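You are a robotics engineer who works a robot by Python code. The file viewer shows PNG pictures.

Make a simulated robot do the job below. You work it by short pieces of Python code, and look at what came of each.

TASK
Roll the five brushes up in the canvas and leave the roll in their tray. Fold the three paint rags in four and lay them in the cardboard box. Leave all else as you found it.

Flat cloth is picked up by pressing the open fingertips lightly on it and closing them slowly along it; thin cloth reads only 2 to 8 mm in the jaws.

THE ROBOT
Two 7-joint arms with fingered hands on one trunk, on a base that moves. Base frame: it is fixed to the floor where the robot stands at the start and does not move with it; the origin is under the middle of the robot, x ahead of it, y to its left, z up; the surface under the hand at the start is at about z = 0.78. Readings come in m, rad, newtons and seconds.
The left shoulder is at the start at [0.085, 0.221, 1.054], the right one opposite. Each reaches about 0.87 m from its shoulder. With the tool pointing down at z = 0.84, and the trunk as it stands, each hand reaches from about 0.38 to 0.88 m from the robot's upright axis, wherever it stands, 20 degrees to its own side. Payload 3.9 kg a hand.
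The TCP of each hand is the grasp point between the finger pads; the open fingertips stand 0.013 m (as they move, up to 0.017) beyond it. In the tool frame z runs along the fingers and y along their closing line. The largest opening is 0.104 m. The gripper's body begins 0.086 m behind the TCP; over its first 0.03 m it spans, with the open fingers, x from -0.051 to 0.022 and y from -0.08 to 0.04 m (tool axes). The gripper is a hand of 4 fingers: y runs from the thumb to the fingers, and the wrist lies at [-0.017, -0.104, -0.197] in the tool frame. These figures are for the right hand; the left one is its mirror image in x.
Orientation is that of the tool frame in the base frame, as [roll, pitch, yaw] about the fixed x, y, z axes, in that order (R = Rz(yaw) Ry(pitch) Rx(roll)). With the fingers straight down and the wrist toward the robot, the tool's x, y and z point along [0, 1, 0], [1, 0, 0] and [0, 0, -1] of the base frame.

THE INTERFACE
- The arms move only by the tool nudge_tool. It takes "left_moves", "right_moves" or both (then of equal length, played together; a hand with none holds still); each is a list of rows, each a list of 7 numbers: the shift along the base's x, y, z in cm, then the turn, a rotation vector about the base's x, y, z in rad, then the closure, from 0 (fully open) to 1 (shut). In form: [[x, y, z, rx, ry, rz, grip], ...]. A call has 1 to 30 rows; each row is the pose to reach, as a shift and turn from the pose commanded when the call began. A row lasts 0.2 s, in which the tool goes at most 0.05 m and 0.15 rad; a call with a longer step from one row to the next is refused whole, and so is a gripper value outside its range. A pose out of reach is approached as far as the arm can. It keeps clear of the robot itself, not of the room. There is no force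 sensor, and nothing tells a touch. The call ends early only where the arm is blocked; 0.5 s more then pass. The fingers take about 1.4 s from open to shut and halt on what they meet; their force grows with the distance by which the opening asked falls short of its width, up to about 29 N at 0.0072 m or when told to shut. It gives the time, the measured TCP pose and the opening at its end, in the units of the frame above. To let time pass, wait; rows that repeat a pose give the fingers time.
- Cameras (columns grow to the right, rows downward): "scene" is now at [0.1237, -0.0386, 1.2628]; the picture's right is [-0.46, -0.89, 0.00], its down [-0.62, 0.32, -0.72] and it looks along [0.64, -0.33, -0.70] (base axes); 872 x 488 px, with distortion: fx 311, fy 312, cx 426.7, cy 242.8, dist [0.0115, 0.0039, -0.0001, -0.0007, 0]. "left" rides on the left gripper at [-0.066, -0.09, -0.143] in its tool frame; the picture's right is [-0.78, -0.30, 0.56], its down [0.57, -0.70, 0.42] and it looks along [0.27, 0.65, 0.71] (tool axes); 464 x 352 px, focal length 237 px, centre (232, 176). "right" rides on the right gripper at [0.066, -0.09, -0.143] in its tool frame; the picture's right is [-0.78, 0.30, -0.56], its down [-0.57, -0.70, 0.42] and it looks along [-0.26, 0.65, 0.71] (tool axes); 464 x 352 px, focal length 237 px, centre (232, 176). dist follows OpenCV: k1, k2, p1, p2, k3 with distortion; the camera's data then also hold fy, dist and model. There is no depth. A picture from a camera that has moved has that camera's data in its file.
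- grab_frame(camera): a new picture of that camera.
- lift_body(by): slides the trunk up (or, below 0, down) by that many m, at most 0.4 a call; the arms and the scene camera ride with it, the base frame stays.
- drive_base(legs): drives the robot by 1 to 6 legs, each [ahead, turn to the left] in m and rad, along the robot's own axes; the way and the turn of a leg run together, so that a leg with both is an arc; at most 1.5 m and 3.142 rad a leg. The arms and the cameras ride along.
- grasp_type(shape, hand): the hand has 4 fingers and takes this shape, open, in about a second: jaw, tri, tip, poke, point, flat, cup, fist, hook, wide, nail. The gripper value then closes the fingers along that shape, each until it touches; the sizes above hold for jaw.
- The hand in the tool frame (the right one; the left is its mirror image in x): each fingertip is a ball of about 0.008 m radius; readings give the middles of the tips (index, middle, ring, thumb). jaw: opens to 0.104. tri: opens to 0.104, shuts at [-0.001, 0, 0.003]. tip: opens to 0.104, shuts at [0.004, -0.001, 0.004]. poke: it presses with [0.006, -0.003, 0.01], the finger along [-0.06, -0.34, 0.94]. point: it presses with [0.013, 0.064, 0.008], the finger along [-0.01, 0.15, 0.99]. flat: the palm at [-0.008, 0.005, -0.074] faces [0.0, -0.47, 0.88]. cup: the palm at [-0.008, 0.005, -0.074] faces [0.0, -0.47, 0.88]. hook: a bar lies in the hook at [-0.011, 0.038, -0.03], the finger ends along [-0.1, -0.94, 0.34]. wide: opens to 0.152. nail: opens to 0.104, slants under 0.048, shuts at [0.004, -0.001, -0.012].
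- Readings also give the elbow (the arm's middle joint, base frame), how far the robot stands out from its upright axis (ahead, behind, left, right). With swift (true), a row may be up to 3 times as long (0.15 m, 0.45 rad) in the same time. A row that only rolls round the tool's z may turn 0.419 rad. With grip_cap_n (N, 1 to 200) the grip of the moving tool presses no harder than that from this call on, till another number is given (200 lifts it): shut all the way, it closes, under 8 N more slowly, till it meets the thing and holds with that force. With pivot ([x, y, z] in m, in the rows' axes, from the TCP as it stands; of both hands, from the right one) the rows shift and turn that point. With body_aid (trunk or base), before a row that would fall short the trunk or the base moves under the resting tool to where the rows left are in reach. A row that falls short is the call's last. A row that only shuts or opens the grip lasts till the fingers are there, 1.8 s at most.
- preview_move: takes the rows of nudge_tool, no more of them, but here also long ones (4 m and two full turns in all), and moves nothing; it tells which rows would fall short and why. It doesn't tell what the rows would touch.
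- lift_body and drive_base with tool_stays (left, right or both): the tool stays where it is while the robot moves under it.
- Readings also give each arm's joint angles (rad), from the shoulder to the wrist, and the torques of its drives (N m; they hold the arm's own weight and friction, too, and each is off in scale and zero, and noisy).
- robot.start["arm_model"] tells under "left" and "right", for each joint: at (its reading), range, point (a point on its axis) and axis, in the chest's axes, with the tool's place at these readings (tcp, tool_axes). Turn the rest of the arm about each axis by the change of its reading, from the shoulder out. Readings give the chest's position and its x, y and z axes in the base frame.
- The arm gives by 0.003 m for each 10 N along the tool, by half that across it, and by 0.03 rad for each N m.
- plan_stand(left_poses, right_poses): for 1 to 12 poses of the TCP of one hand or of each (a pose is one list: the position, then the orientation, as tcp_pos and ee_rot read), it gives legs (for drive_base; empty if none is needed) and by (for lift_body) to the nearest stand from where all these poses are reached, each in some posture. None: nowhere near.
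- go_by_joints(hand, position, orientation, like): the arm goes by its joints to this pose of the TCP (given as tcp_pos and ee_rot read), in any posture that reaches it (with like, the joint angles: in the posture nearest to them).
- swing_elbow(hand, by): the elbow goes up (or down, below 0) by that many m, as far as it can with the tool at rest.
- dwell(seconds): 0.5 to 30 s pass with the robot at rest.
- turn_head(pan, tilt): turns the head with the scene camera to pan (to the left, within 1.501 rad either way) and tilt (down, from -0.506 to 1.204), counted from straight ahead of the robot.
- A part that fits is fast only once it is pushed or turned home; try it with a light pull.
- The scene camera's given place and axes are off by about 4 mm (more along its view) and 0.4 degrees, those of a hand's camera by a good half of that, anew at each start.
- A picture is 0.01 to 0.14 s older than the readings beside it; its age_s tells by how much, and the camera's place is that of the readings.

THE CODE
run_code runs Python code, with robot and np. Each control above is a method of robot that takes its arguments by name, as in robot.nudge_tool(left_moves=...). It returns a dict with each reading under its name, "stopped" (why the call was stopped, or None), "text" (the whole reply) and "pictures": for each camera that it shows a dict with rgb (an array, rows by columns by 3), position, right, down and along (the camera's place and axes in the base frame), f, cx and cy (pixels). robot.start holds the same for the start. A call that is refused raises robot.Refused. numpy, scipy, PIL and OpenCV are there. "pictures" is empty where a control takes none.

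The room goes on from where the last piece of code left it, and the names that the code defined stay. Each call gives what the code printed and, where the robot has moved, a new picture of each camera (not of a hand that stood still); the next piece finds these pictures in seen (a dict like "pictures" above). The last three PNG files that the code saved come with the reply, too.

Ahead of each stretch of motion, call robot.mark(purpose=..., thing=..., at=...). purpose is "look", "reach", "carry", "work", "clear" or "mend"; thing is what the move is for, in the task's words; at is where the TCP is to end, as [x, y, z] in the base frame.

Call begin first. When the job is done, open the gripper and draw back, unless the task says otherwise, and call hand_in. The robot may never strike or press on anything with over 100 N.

Request:
begin()

```text
The code runs in /workdir/runs/start0.
time: 0.0
left_tcp_pos: [0.6104, 0.1182, 0.9254]
left_ee_rot: [3.141, 0.001, 1.57]
left_width: 0.1039
left_shape: jaw
left_fingertips: [[-0.0121, 0.0596, 0.0026], [0.0106, 0.0605, 0.0048], [0.0359, 0.0592, 0.0001], [-0.0001, -0.0602, 0.0004]]
left_joint angles: [0.85, 0.63, -0.524, 1.955, 0.595, -1.777, 0.878]
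left_joint torques: [14.61, 4.83, 8.32, 3.66, -1.03, 0.58, 0.29]
left_elbow: [0.3119, 0.348, 0.9201]
right_tcp_pos: [0.4898, -0.3582, 1.0254]
right_ee_rot: [3.141, 0.0, 1.57]
right_width: 0.1036
right_shape: jaw
right_fingertips: [[0.0113, 0.0594, 0.0028], [-0.0109, 0.0602, 0.0034], [-0.0355, 0.0587, 0.0005], [0.0007, -0.0602, 0.0007]]
right_joint angles: [0.258, 1.36, 0.335, 2.225, 1.342, -1.655, 0.637]
right_joint torques: [9.82, 10.85, 8.57, 0.28, -1.25, 0.61, -0.13]
right_elbow: [0.1374, -0.5026, 1.0077]
trunk travel left (down, up): [-0.5, 0.44]
robot x, y, heading: [-0.0037, 0.0014, 0.001]
stands out: [0.687, 0.235, 0.421, 0.58]
chest position: [0.0008, 0.0009, 1.047]
chest axes: [[1.0, 0.0, -0.0002], [0.0, 1.0, 0.0001], [0.0002, -0.0001, 1.0]]
head pan, tilt: [-0.482, 0.77]
at 0 s; pictures: scene, right, left
```

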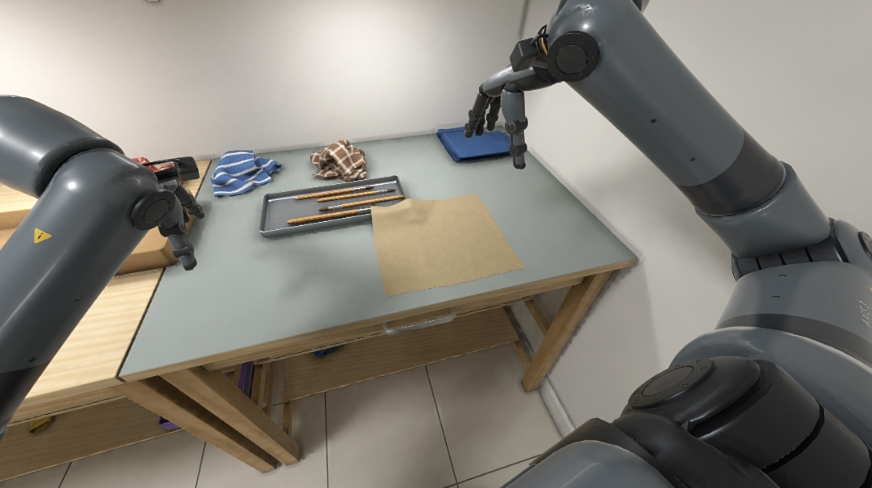

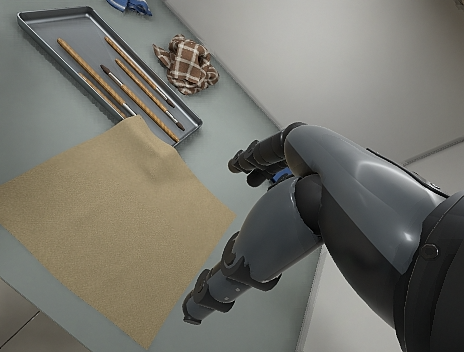

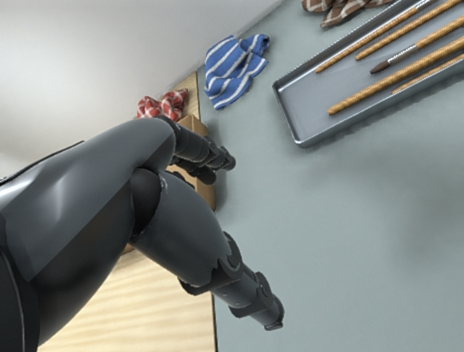

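```python
import numpy as np, cv2, os, json
from PIL import Image
print(robot.start.keys())
print({k:(v.keys() if isinstance(v,dict) else v) for k,v in robot.start['pictures'].items()})
for k,v in robot.start['pictures'].items():
    print(k,{a:b for a,b in v.items() if a!='rgb'})
print(robot.start['arm_model'])
print(robot.start['text'])
print([m for m in dir(robot) if not m.startswith('_')])
def save(img,name,scale=1,box=None):
    im=Image.fromarray(np.asarray(img).astype(np.uint8))
    if box: im=im.crop(box)
    if scale!=1: im=im.resize((int(im.width*scale),int(im.height*scale)),Image.LANCZOS)
    im.save(name)
P=robot.start['pictures']
save(P['scene']['rgb'],'a.png',3,(100,100,600,330))
save(P['right']['rgb'],'b.png',3)
save(P['left']['rgb'],'c.png',3)
print(os.getcwd(),os.listdir('.'))
```

```text
dict_keys(['stopped', 'text', 'time', 'left_tcp_pos', 'left_ee_rot', 'left_width', 'left_shape', 'left_fingertips', 'left_joint angles', 'left_joint torques', 'left_elbow', 'right_tcp_pos', 'right_ee_rot', 'right_width', 'right_shape', 'right_fingertips', 'right_joint angles', 'right_joint torques', 'right_elbow', 'trunk travel left (down, up)', 'robot x, y, heading', 'stands out', 'chest position', 'chest axes', 'head pan, tilt', 'pictures', 'arm_model'])
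{'scene': dict_keys(['position', 'right', 'down', 'along', 'f', 'cx', 'cy', 'fy', 'dist', 'model', 'age_s', 'rgb']), 'right': dict_keys(['position', 'right', 'down', 'along', 'f', 'cx', 'cy', 'age_s', 'rgb']), 'left': dict_keys(['position', 'right', 'down', 'along', 'f', 'cx', 'cy', 'age_s', 'rgb'])}
scene {'position': array([ 0.1237, -0.0386,  1.2628]), 'right': array([-0.464 , -0.8858,  0.    ]), 'down': array([-0.6162,  0.3227, -0.7184]), 'along': array([ 0.6364, -0.3333, -0.6956]), 'f': 311.0, 'cx': 426.7, 'cy': 242.8, 'fy': 312.0, 'dist': array([ 0.0115,  0.0039, -0.0001, -0.0007,  0.    ]), 'model': 'radial', 'age_s': 0.052}
right {'position': array([ 0.3991, -0.2912,  1.1692]), 'right': array([ 0.296 , -0.7759,  0.5572]), 'down': array([-0.7005, -0.5729, -0.4256]), 'along': array([ 0.6494, -0.2644, -0.713 ]), 'f': 236.7, 'cx': 232.0, 'cy': 176.0, 'age_s': 0.042}
left {'position': array([0.52  , 0.0513, 1.0675]), 'right': array([-0.2957, -0.775 , -0.5584]), 'down': array([-0.701 ,  0.5732, -0.4243]), 'along': array([ 0.649 ,  0.2661, -0.7128]), 'f': 236.7, 'cx': 232.0, 'cy': 176.0, 'age_s': 0.034}
{'left': {'at': [0.84928, 0.62954, -0.52308, 1.95477, 0.59533, -1.77657, 0.8772], 'range': [[-1.15192, 2.96706], [-0.40143, 2.56563], [-2.56563, 2.56563], [0.03491, 2.51327], [-2.86234, 2.86234], [-2.00713, 2.00713], [-3.00197, 3.00197]], 'point': [[0.0698, 0.1536, 0.0001], [0.0853, 0.2211, 0.0067], [0.1469, 0.2639, -0.0368], [0.3114, 0.3456, -0.127], [0.3798, 0.2703, -0.0777], [0.505, 0.1353, 0.076], [0.5381, 0.1353, 0.032]], 'axis': [[0.0, -0.9554, -0.2954], [0.6604, -0.2218, 0.7174], [-0.7105, -0.4938, 0.5014], [-0.1195, -0.6175, -0.7774], [-0.3768, 0.7526, -0.54], [-0.614, -0.6394, -0.4628], [-0.602, 0.0, 0.7985]], 'slides': [False, False, False, False, False, False,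 False], 'tcp': [0.6094, 0.1185, -0.1206], 'tool_axes': [[-0.0001, 1.0, 0.0], [1.0, 0.0001, 0.0002], [0.0002, 0.0, -1.0]]}, 'right': {'at': [0.25796, 1.36048, 0.33563, 2.22582, 1.34251, -1.65387, 0.6367], 'range': [[-1.15192, 2.96706], [-0.40143, 2.56563], [-2.56563, 2.56563], [0.03491, 2.51327], [-2.86234, 2.86234], [-2.00713, 2.00713], [-3.00197, 3.00197]], 'point': [[0.0698, -0.1534, 0.0001], [0.0751, -0.2228, 0.0008], [0.0859, -0.3072, -0.016], [0.1361, -0.5042, -0.0389], [0.2186, -0.4626, 0.0262], [0.3846, -0.3747, 0.1754], [0.4177, -0.3747, 0.1315]], 'axis': [[0.0, -0.9553, 0.2956], [-0.9669, -0.0754, -0.2439], [0.1247, -0.9732, -0.1932], [-0.5289, -0.2299, 0.817], [0.5898, 0.5925, 0.5486], [0.4748, -0.804, 0.358], [0.602, 0.0, -0.7985]], 'slides': [False, False, False, False, False, False, False], 'tcp': [0.4891, -0.3579, -0.0211], 'tool_axes': [[0.0, 1.0, 0.0], [1.0, 0.0, 0.0002], [0.0002, 0.0, -1.0]]}}
time: 0.0
left_tcp_pos: [0.6104, 0.1182, 0.9254]
left_ee_rot: [3.141, 0.001, 1.57]
left_width: 0.1039
left_shape: jaw
left_fingertips: [[-0.0121, 0.0596, 0.0026], [0.0106, 0.0605, 0.0048], [0.0359, 0.0592, 0.0001], [-0.0001, -0.0602, 0.0004]]
left_joint angles: [0.85, 0.63, -0.524, 1.955, 0.595, -1.777, 0.878]
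left_joint torques: [14.61, 4.83, 8.32, 3.66, -1.03, 0.58, 0.29]
left_elbow: [0.3119, 0.348, 0.9201]
right_tcp_pos: [0.4898, -0.3582, 1.0254]
right_ee_rot: [3.141, 0.0, 1.57]
right_width: 0.1036
right_shape: jaw
right_fingertips: [[0.0113, 0.0594, 0.0028], [-0.0109, 0.0602, 0.0034], [-0.0355, 0.0587, 0.0005], [0.0007, -0.0602, 0.0007]]
right_joint angles: [0.258, 1.36, 0.335, 2.225, 1.342, -1.655, 0.637]
right_joint torques: [9.82, 10.85, 8.57, 0.28, -1.25, 0.61, -0.13]
right_elbow: [0.1374, -0.5026, 1.0077]
trunk travel left (down, up): [-0.5, 0.44]
robot x, y, heading: [-0.0037, 0.0014, 0.001]
stands out: [0.687, 0.235, 0.421, 0.58]
chest position: [0.0008, 0.0009, 1.047]
chest axes: [[1.0, 0.0, -0.0002], [0.0, 1.0, 0.0001], [0.0002, -0.0001, 1.0]]
head pan, tilt: [-0.482, 0.77]
['Refused', 'start']
/workdir/runs/start0 ['now.json', '.link', '.new', 'a.png', '.mark', 'c.png', '.shown', 'printed.txt', 'pics', 'b.png']
at 0 s; pictures: a.png, b.png, c.png
```

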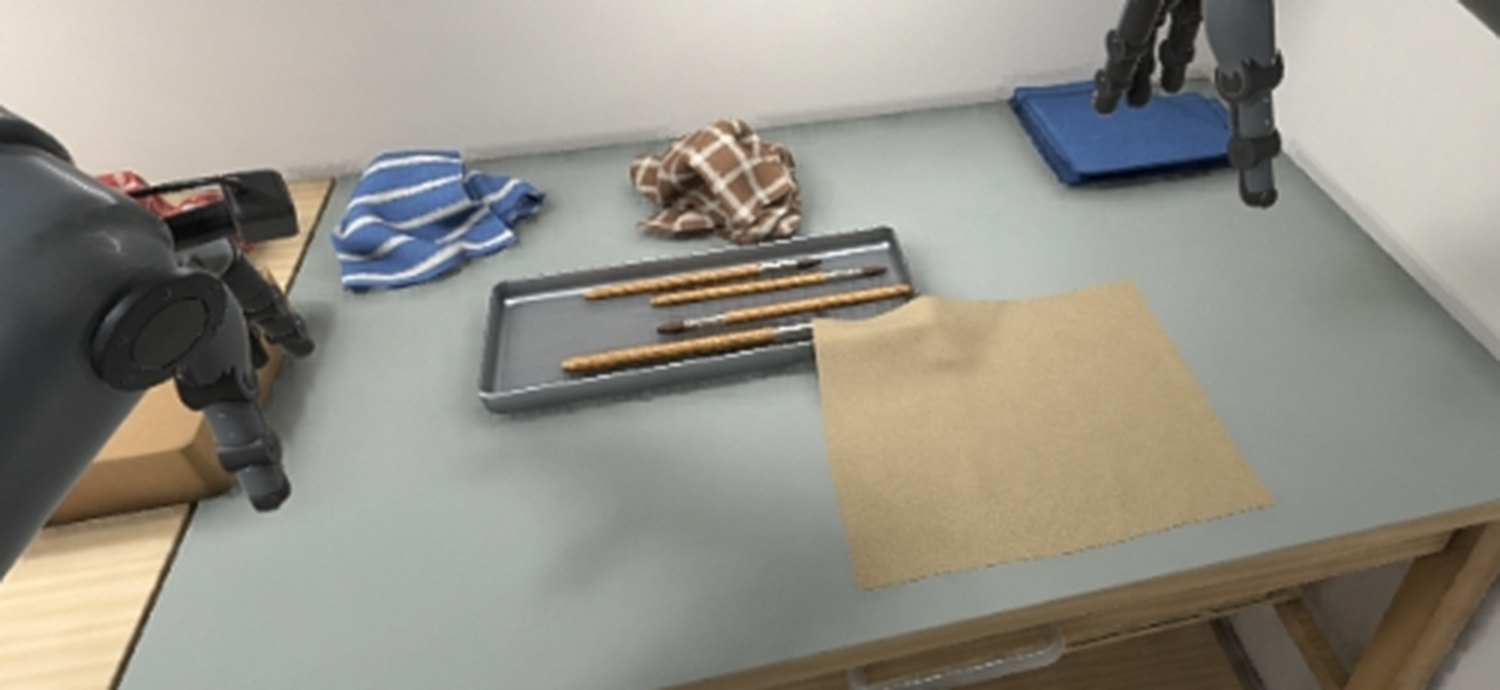

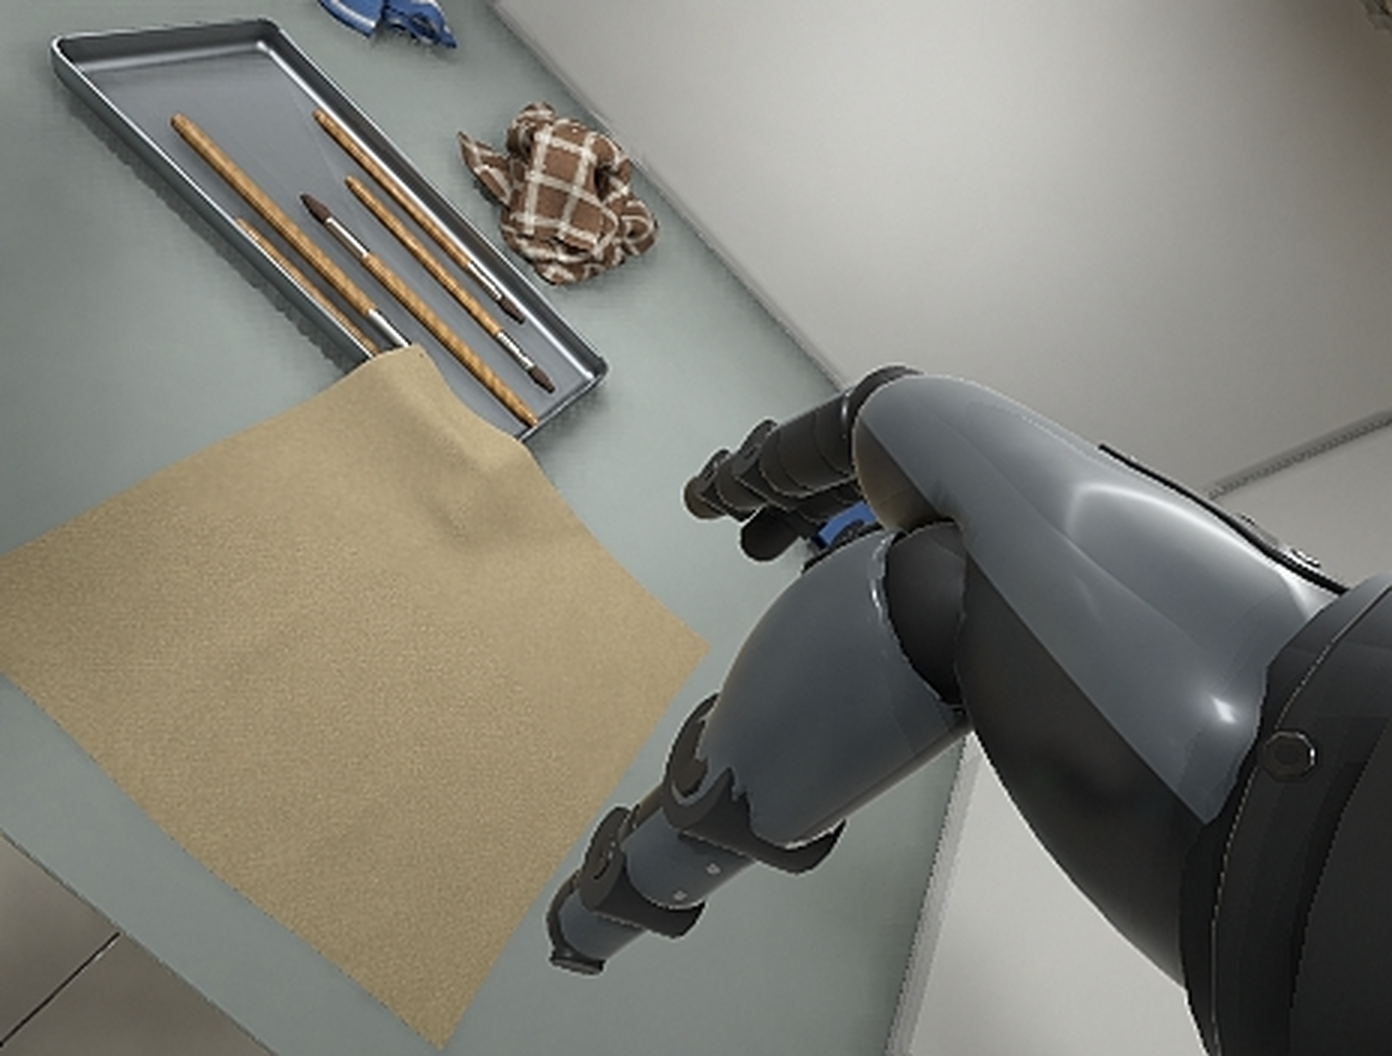

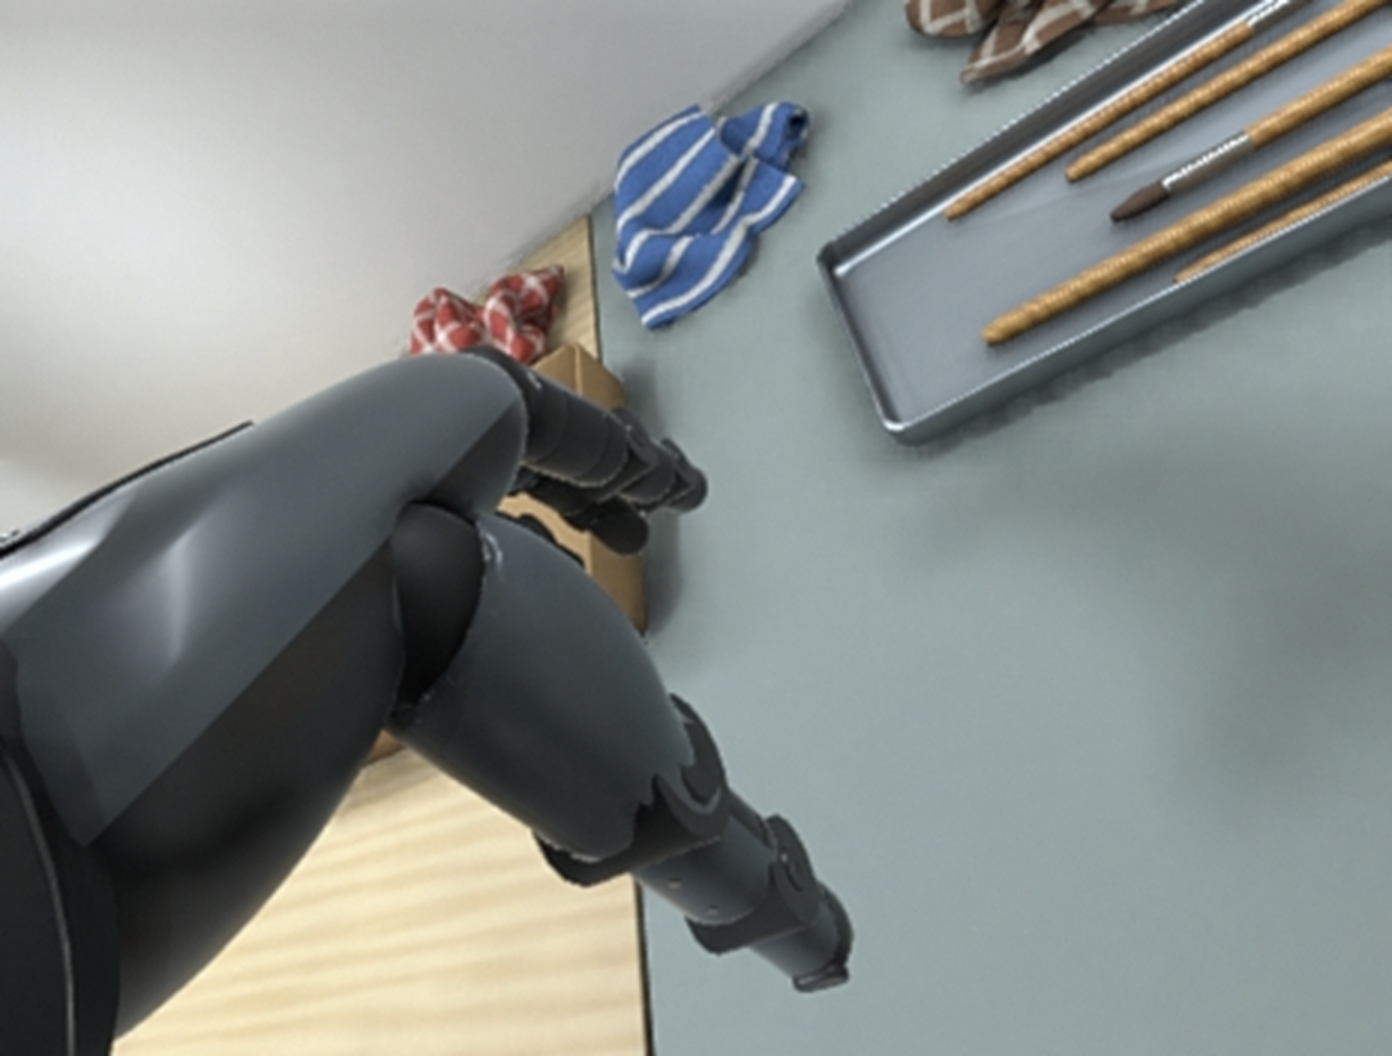

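```python
from scipy.spatial.transform import Rotation as Rot
def camK(c):
    K=np.array([[c['f'],0,c['cx']],[0,c.get('fy',c['f']),c['cy']],[0,0,1.]])
    d=np.array(c.get('dist',np.zeros(5)),float)
    R=np.array([c['right'],c['down'],c['along']],float)
    u,_,vt=np.linalg.svd(R); R=u@vt
    return K,d,R,np.array(c['position'],float)
def ray(c,u,v):
    K,d,R,p=camK(c)
    n=cv2.undistortPoints(np.array([[[u,v]]],float),K,d)[0,0]
    r=R.T@np.array([n[0],n[1],1.]); return p,r/np.linalg.norm(r)
def hit(c,u,v,z=0.78):
    p,r=ray(c,u,v); return p+r*(z-p[2])/r[2]
def proj(c,X):
    K,d,R,p=camK(c)
    X=np.atleast_2d(np.array(X,float))
    Xc=(X-p)@R.T
    x=Xc[:,0]/Xc[:,2]; y=Xc[:,1]/Xc[:,2]
    r2=x*x+y*y
    k=1+d[0]*r2+d[1]*r2*r2+d[4]*r2**3
    xd=x*k+2*d[2]*x*y+d[3]*(r2+2*x*x); yd=y*k+d[2]*(r2+2*y*y)+2*d[3]*x*y
    uv=np.stack([K[0,0]*xd+K[0,2],K[1,1]*yd+K[1,2]],1)
    uv[Xc[:,2]<=0.01]=-1e4
    return uv
def tri(obs):
    A=np.zeros((3,3));b=np.zeros(3);L=[]
    for c,u,v in obs:
        p,r=ray(c,u,v);M=np.eye(3)-np.outer(r,r);A+=M;b+=M@p;L.append((p,M))
    X=np.linalg.solve(A,b)
    return X,[float(np.linalg.norm(M@(X-p))) for p,M in L]
def ortho(c,x0,x1,y0,y1,z=0.78,res=0.001,grid=0.05,name=None,pts=None):
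    # up = +x, left = +y
    H=int(round((x1-x0)/res));W=int(round((y1-y0)/res))
    xs=x1-(np.arange(H)+.5)*res; ys=y1-(np.arange(W)+.5)*res
    XX,YY=np.meshgrid(xs,ys,indexing='ij')
    uv=proj(c,np.stack([XX.ravel(),YY.ravel(),np.full(XX.size,z)],1)).astype(np.float32)
    im=cv2.remap(np.ascontiguousarray(c['rgb']),uv[:,0].reshape(H,W),uv[:,1].reshape(H,W),cv2.INTER_CUBIC)
    if grid:
        ov=im.copy()
        for x in np.arange(np.ceil(x0/grid)*grid,x1,grid):
            r=int((x1-x)/res); cv2.line(ov,(0,r),(W,r),(255,255,0),1)
        for y in np.arange(np.ceil(y0/grid)*grid,y1,grid):
            q=int((y1-y)/res); cv2.line(ov,(q,0),(q,H),(255,255,0),1)
        im=cv2.addWeighted(ov,0.3,im,0.7,0)
        for x in np.arange(np.ceil(x0/grid)*grid,x1,grid):
            r=int((x1-x)/res); cv2.putText(im,'%.2f'%x,(2,r-2),0,0.4,(255,0,0),1)
        for y in np.arange(np.ceil(y0/grid)*grid,y1,grid):
            q=int((y1-y)/res); cv2.putText(im,'%.2f'%y,(q+2,12),0,0.4,(255,0,0),1)
    if pts is not None:
        for p in pts: cv2.circle(im,(int((y1-p[1])/res),int((x1-p[0])/res)),4,(255,0,255),1)
    if name: Image.fromarray(im).save(name)
    return im
ortho(P['scene'],0.3,1.15,-0.8,0.6,name='a.png')
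ortho(P['right'],0.3,1.15,-0.8,0.6,name='b.png')
ortho(P['left'],0.3,1.15,-0.8,0.6,name='c.png')
S,Rr,Lc=P['scene'],P['right'],P['left']
print('canvas far right',tri([(S,100+1132/3,100+280/3),(Rr,709/3,651/3)]))
print('canvas near right',tri([(S,100+1275/3,100+504/3),(Rr,442/3,1049/3)]))
print('canvas far left',tri([(S,100+812/3,100+319/3),(Rr,420/3,346/3)]))
print('brush end',tri([(S,100+563/3,100+366/3),(Rr,175/3,119/3),(Lc,987/3,337/3)]))
print('tray nl',tri([(S,100+485/3,100+396/3),(Rr,57/3,42/3),(Lc,895/3,430/3)]))
print('tray fl',tri([(S,100+497/3,100+284/3),(Rr,270/3,21/3),(Lc,822/3,255/3)]))
print('tray fr',tri([(S,100+891/3,100+229/3),(Rr,607/3,368/3)]))
```

```text
canvas far right (array([ 0.66850834, -0.4790599 ,  0.77975397]), [0.002430935782871982, 0.0024309357828718957])
canvas near right (array([ 0.40950475, -0.42201597,  0.77231982]), [0.0013634478714744521, 0.0013634478714743671])
canvas far left (array([ 0.73484275, -0.20375675,  0.78735761]), [0.0029970711556058225, 0.0029970711556058303])
brush end (array([ 0.76006011, -0.0147205 ,  0.79261428]), [0.005797985773254427, 0.003077898259322164, 0.002997025772611617])
tray nl (array([0.74486241, 0.0429708 , 0.79785575]), [0.004453448141188624, 0.0022499629212348517, 0.0038661683357729395])
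tray fl (array([0.88411533, 0.01519216, 0.79908997]), [0.005862656503663552, 0.0020965715124370873, 0.004173370934835195])
tray fr (array([ 0.81836099, -0.31125628,  0.7969205 ]), [0.0014094241995455414, 0.0014094241995456227])
at 0 s; pictures: a.png, b.png, c.png
```

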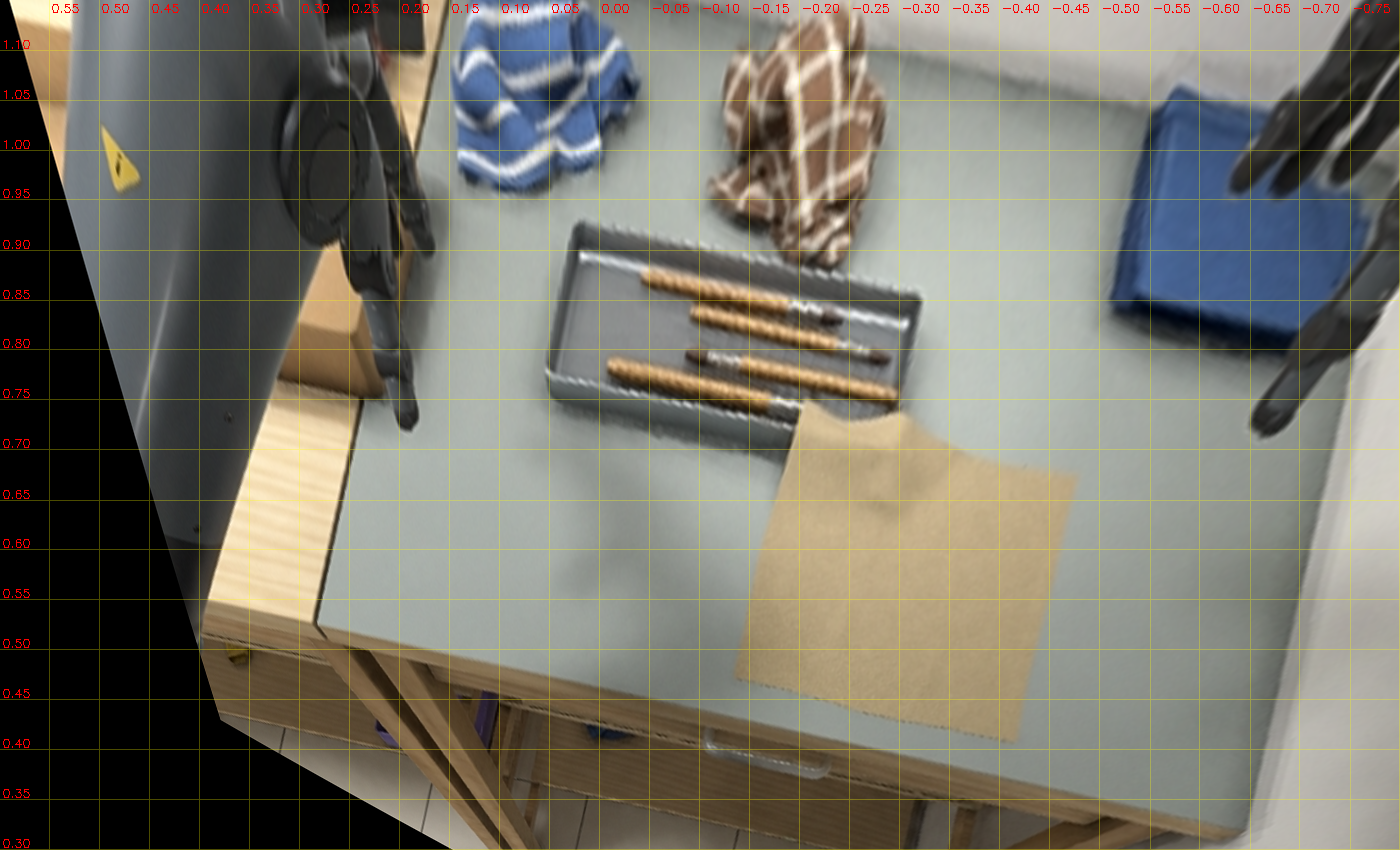

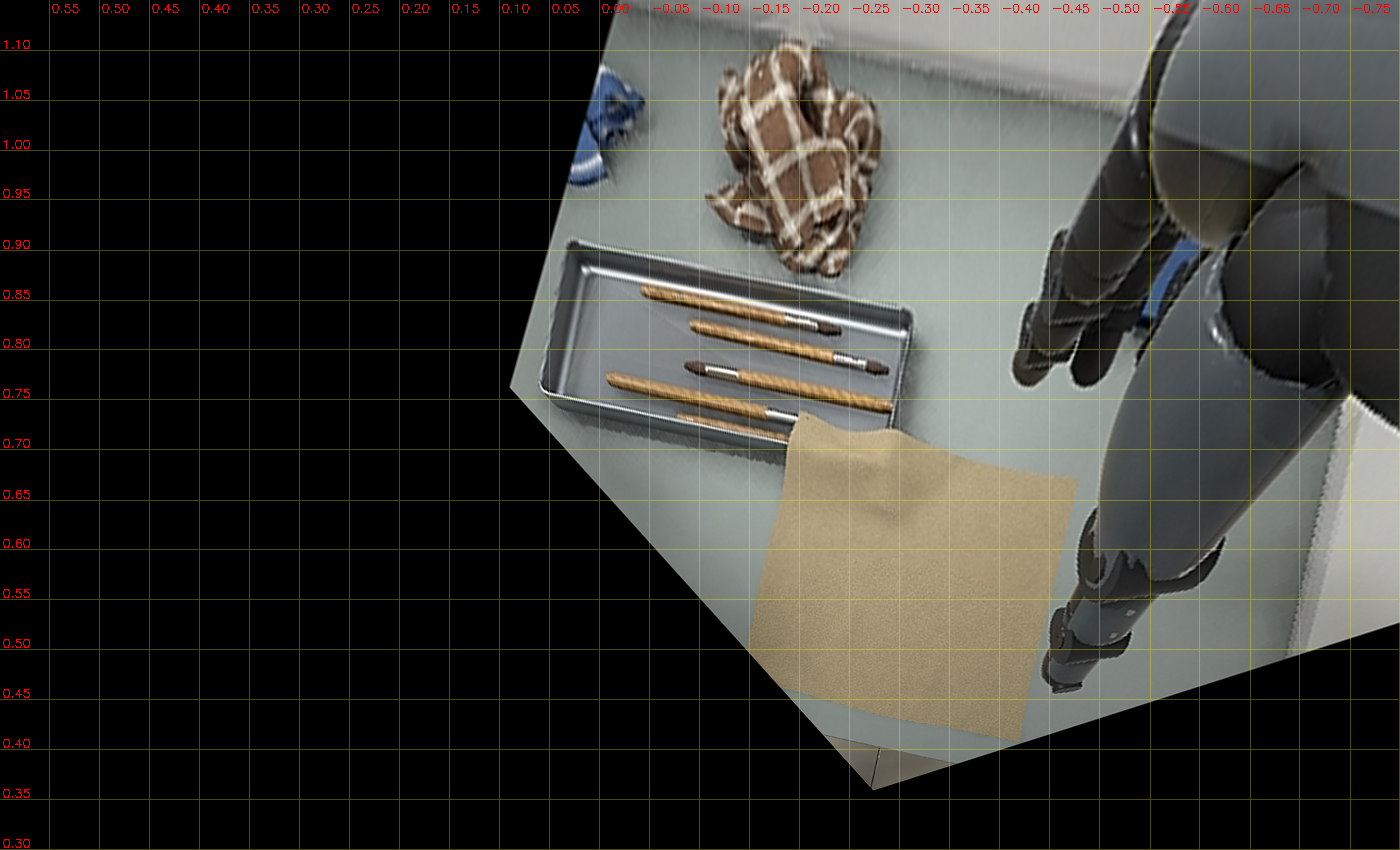

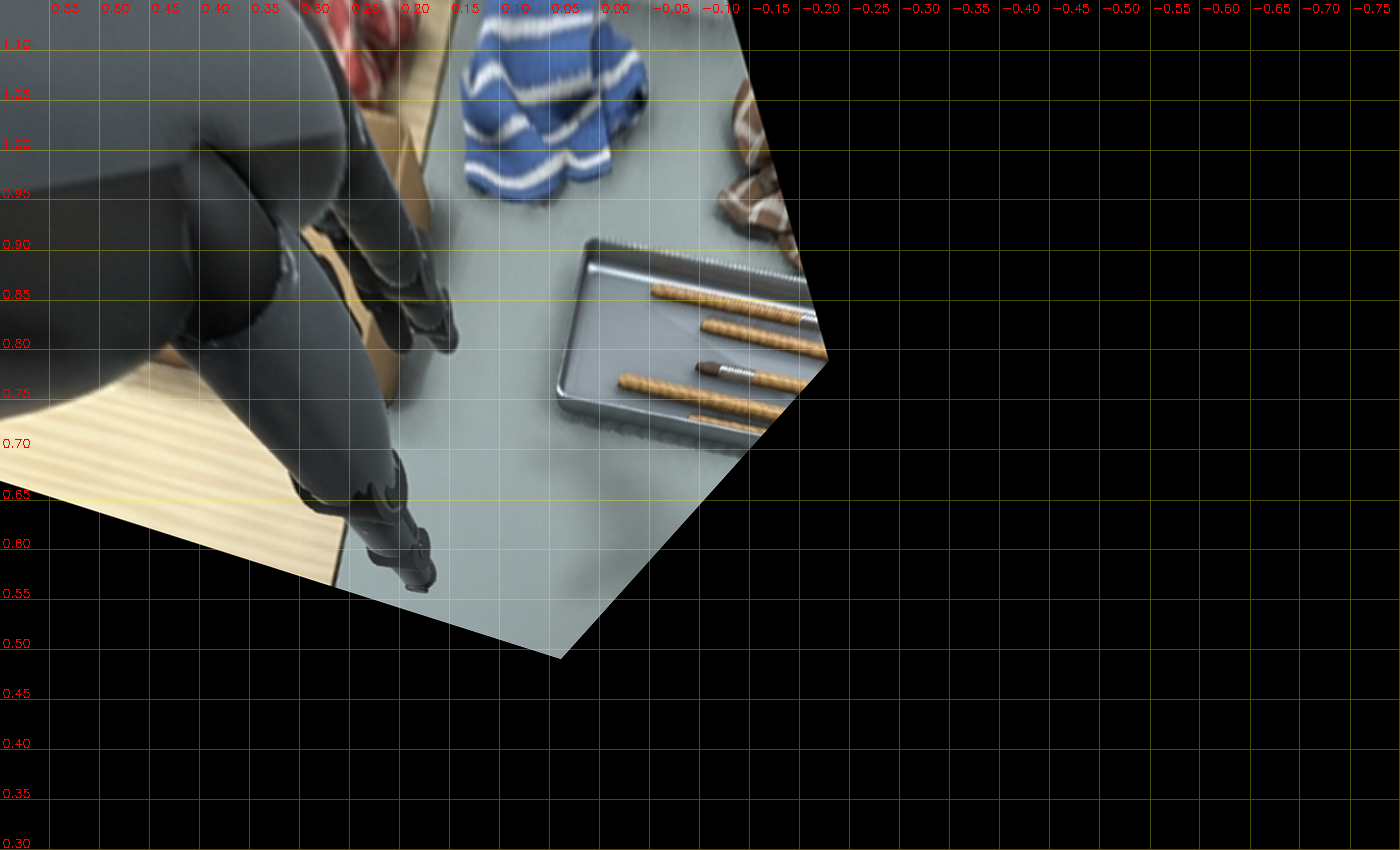

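```python
robot.mark(purpose="look",thing="cardboard box and paint rags",at=[0.61,0.118,0.925])
r=robot.turn_head(pan=0.35,tilt=0.65)
print(r['text'])
g=robot.grab_frame(camera='scene')
print(g.keys())
S2=g['pictures']['scene']
save(S2['rgb'],'a.png',2)
```

```text
time: 1.6
left_tcp_pos: [0.6104, 0.1182, 0.9254]
left_ee_rot: [3.141, 0.001, 1.57]
left_width: 0.1039
left_shape: jaw
left_fingertips: [[-0.0121, 0.0596, 0.0026], [0.0106, 0.0605, 0.0048], [0.0359, 0.0592, 0.0001], [-0.0001, -0.0602, 0.0004]]
left_joint angles: [0.85, 0.63, -0.524, 1.955, 0.595, -1.777, 0.878]
left_joint torques: [14.18, 4.48, 8.59, 3.59, -0.96, 0.57, 0.21]
left_elbow: [0.3119, 0.348, 0.9201]
right_tcp_pos: [0.4898, -0.3582, 1.0255]
right_ee_rot: [3.141, 0.0, 1.57]
right_width: 0.1036
right_shape: jaw
right_fingertips: [[0.0113, 0.0594, 0.0028], [-0.0109, 0.0602, 0.0034], [-0.0355, 0.0587, 0.0005], [0.0007, -0.0602, 0.0007]]
right_joint angles: [0.258, 1.36, 0.335, 2.225, 1.342, -1.655, 0.637]
right_joint torques: [9.54, 10.98, 8.64, 0.06, -1.21, 0.64, -0.12]
right_elbow: [0.1374, -0.5026, 1.0077]
trunk travel left (down, up): [-0.5, 0.44]
robot x, y, heading: [-0.0037, 0.0014, 0.001]
stands out: [0.687, 0.235, 0.421, 0.58]
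chest position: [0.0008, 0.0009, 1.047]
chest axes: [[1.0, 0.0, -0.0002], [0.0, 1.0, 0.0001], [0.0002, -0.0001, 1.0]]
head pan, tilt: [0.351, 0.651]
dict_keys(['stopped', 'text', 'taken', 'pictures'])
at 2 s; pictures: scene, a.png
```

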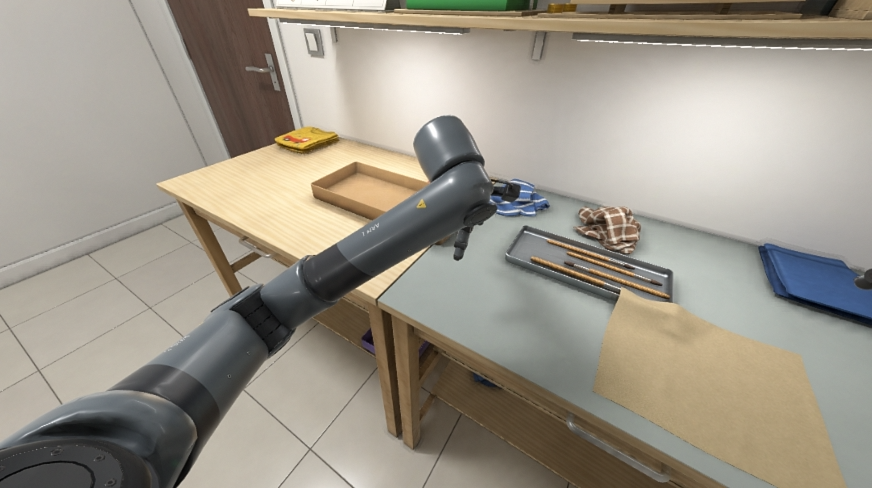

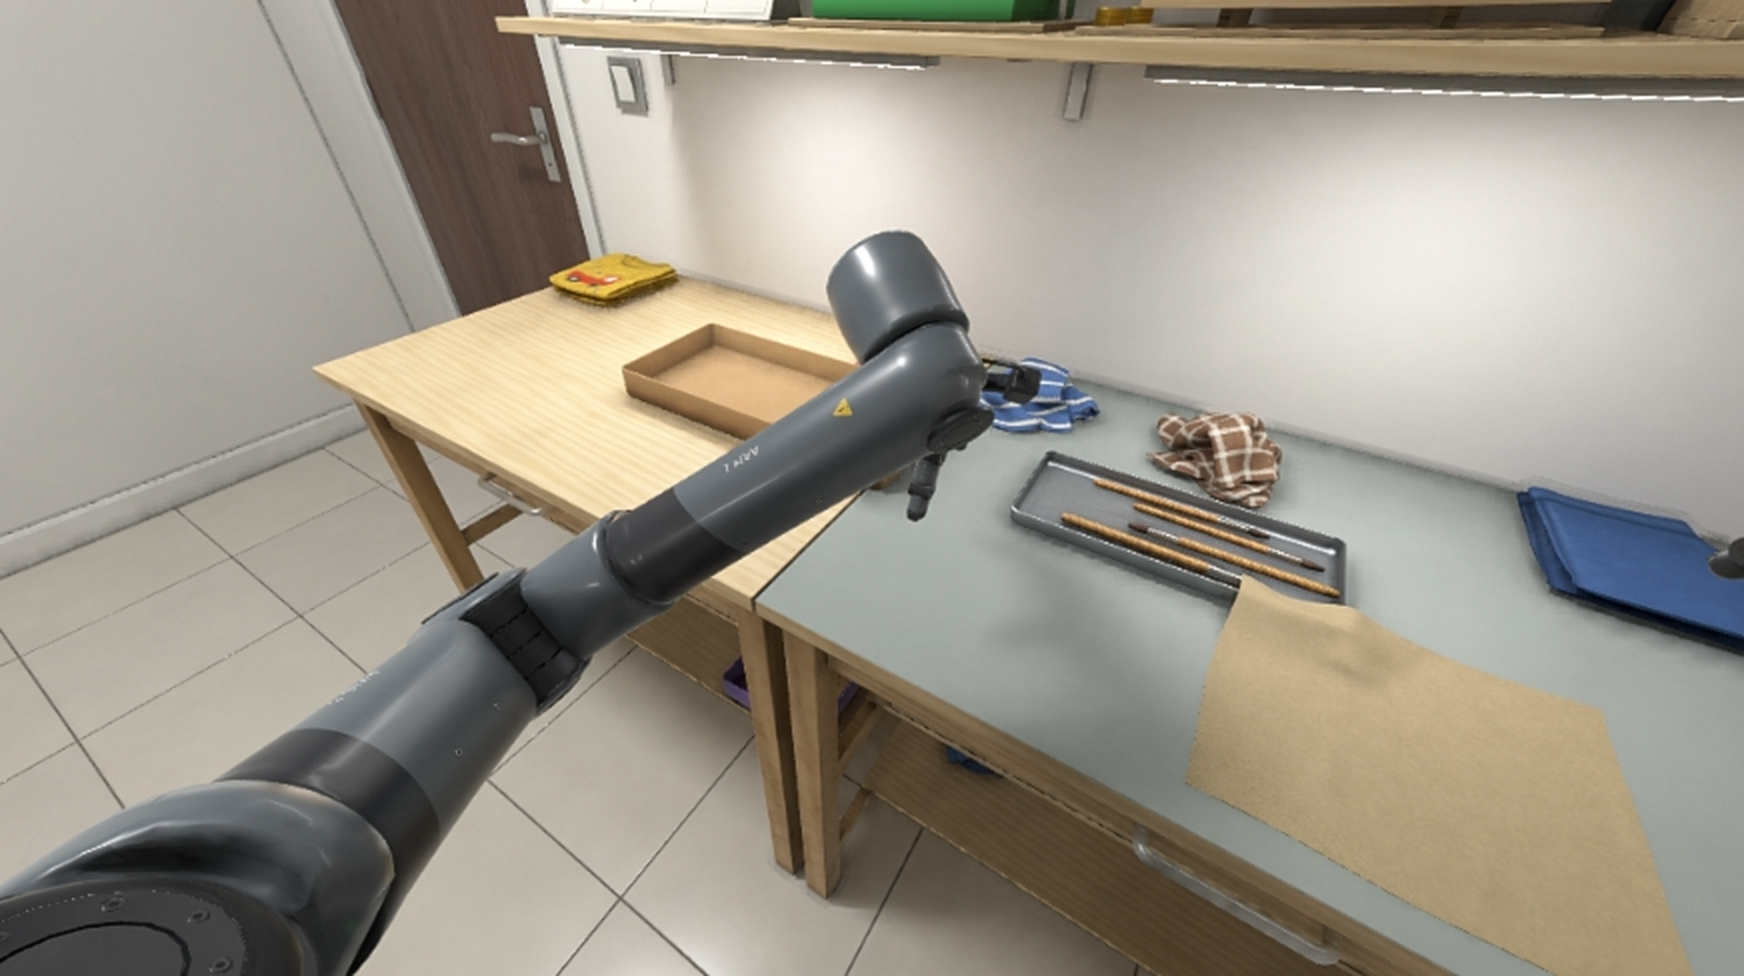

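```python
a=hit(S2,757/2,598/2);b=hit(S,637,260); c_=hit(S2,314/2,369/2); d_=hit(S,121,376)
print(a,b,c_,d_)
for p,q in((a,b),(c_,b),(d_,b)):
    print(np.degrees(np.arctan2(p[0]-q[0],p[1]-q[1])))
TH=np.radians(-12.8)
U=np.array([np.cos(TH),np.sin(TH),0]);V=np.array([-np.sin(TH),np.cos(TH),0]);Z=np.array([0,0,1.])
RT=np.stack([U,V,Z],1)
def W(p): return RT@np.array(p,float)      # table->base
def T(p): return RT.T@np.array(p,float)    # base->table
def tc(c):
    d=dict(c)
    for k in('position','right','down','along'): d[k]=T(c[k])
    return d
np.set_printoptions(precision=4,suppress=True,linewidth=160)
ortho(tc(S2),0.35,1.2,-0.6,1.5,res=0.0013,name='a.png')
ortho(tc(S),0.35,1.2,-0.6,0.6,res=0.001,name='b.png')
s2=tc(S2)
# shelf: wall plane u=1.13
def hitu(c,u,v,uu):
    p,r=ray(c,u,v); return p+r*(uu-p[0])/r[0]
print('bracket bottom',hitu(s2,1073/2,120/2,1.13),'bracket top',hitu(s2,1080/2,65/2,1.13))
for uu in(0.85,0.9,0.95):
    print(uu,hitu(s2,1000/2,55/2,uu),hitu(s2,1700/2,78/2,uu),hitu(s2,500/2,33/2,uu),hitu(s2,1160/2,80/2,uu))
print('box',[hit(s2,u/2,v/2,z) for u,v,z in((626,395,0.78),(622,368,0.83),(712,324,0.83),(714,348,0.785))])
```

```text
[0.52177696 0.28077288 0.78      ] [ 0.31436693 -0.63754661  0.78      ] [0.7318363 1.2276439 0.78     ] [0.5235135  0.27915223 0.78      ]
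12.727178947679285
12.616087040009997
12.852154687357867
bracket bottom [1.13   0.345  1.1485] bracket top [1.13   0.3495 1.2111]
0.85 [0.85   0.3513 1.2342] [ 0.85   -0.1391  1.2272] [0.85   1.1951 1.2365] [0.85  0.193 1.219]
0.9 [0.9    0.3715 1.2315] [ 0.9    -0.1527  1.2241] [0.9    1.2733 1.234 ] [0.9    0.2022 1.2153]
0.95 [0.95   0.3916 1.2289] [ 0.95   -0.1663  1.221 ] [0.95   1.3514 1.2315] [0.95   0.2115 1.2116]
box [array([0.6688, 0.8478, 0.78  ]), array([0.6683, 0.8399, 0.83  ]), array([0.871 , 0.8413, 0.83  ]), array([0.8685, 0.8425, 0.785 ])]
at 2 s; pictures: a.png, b.png
```

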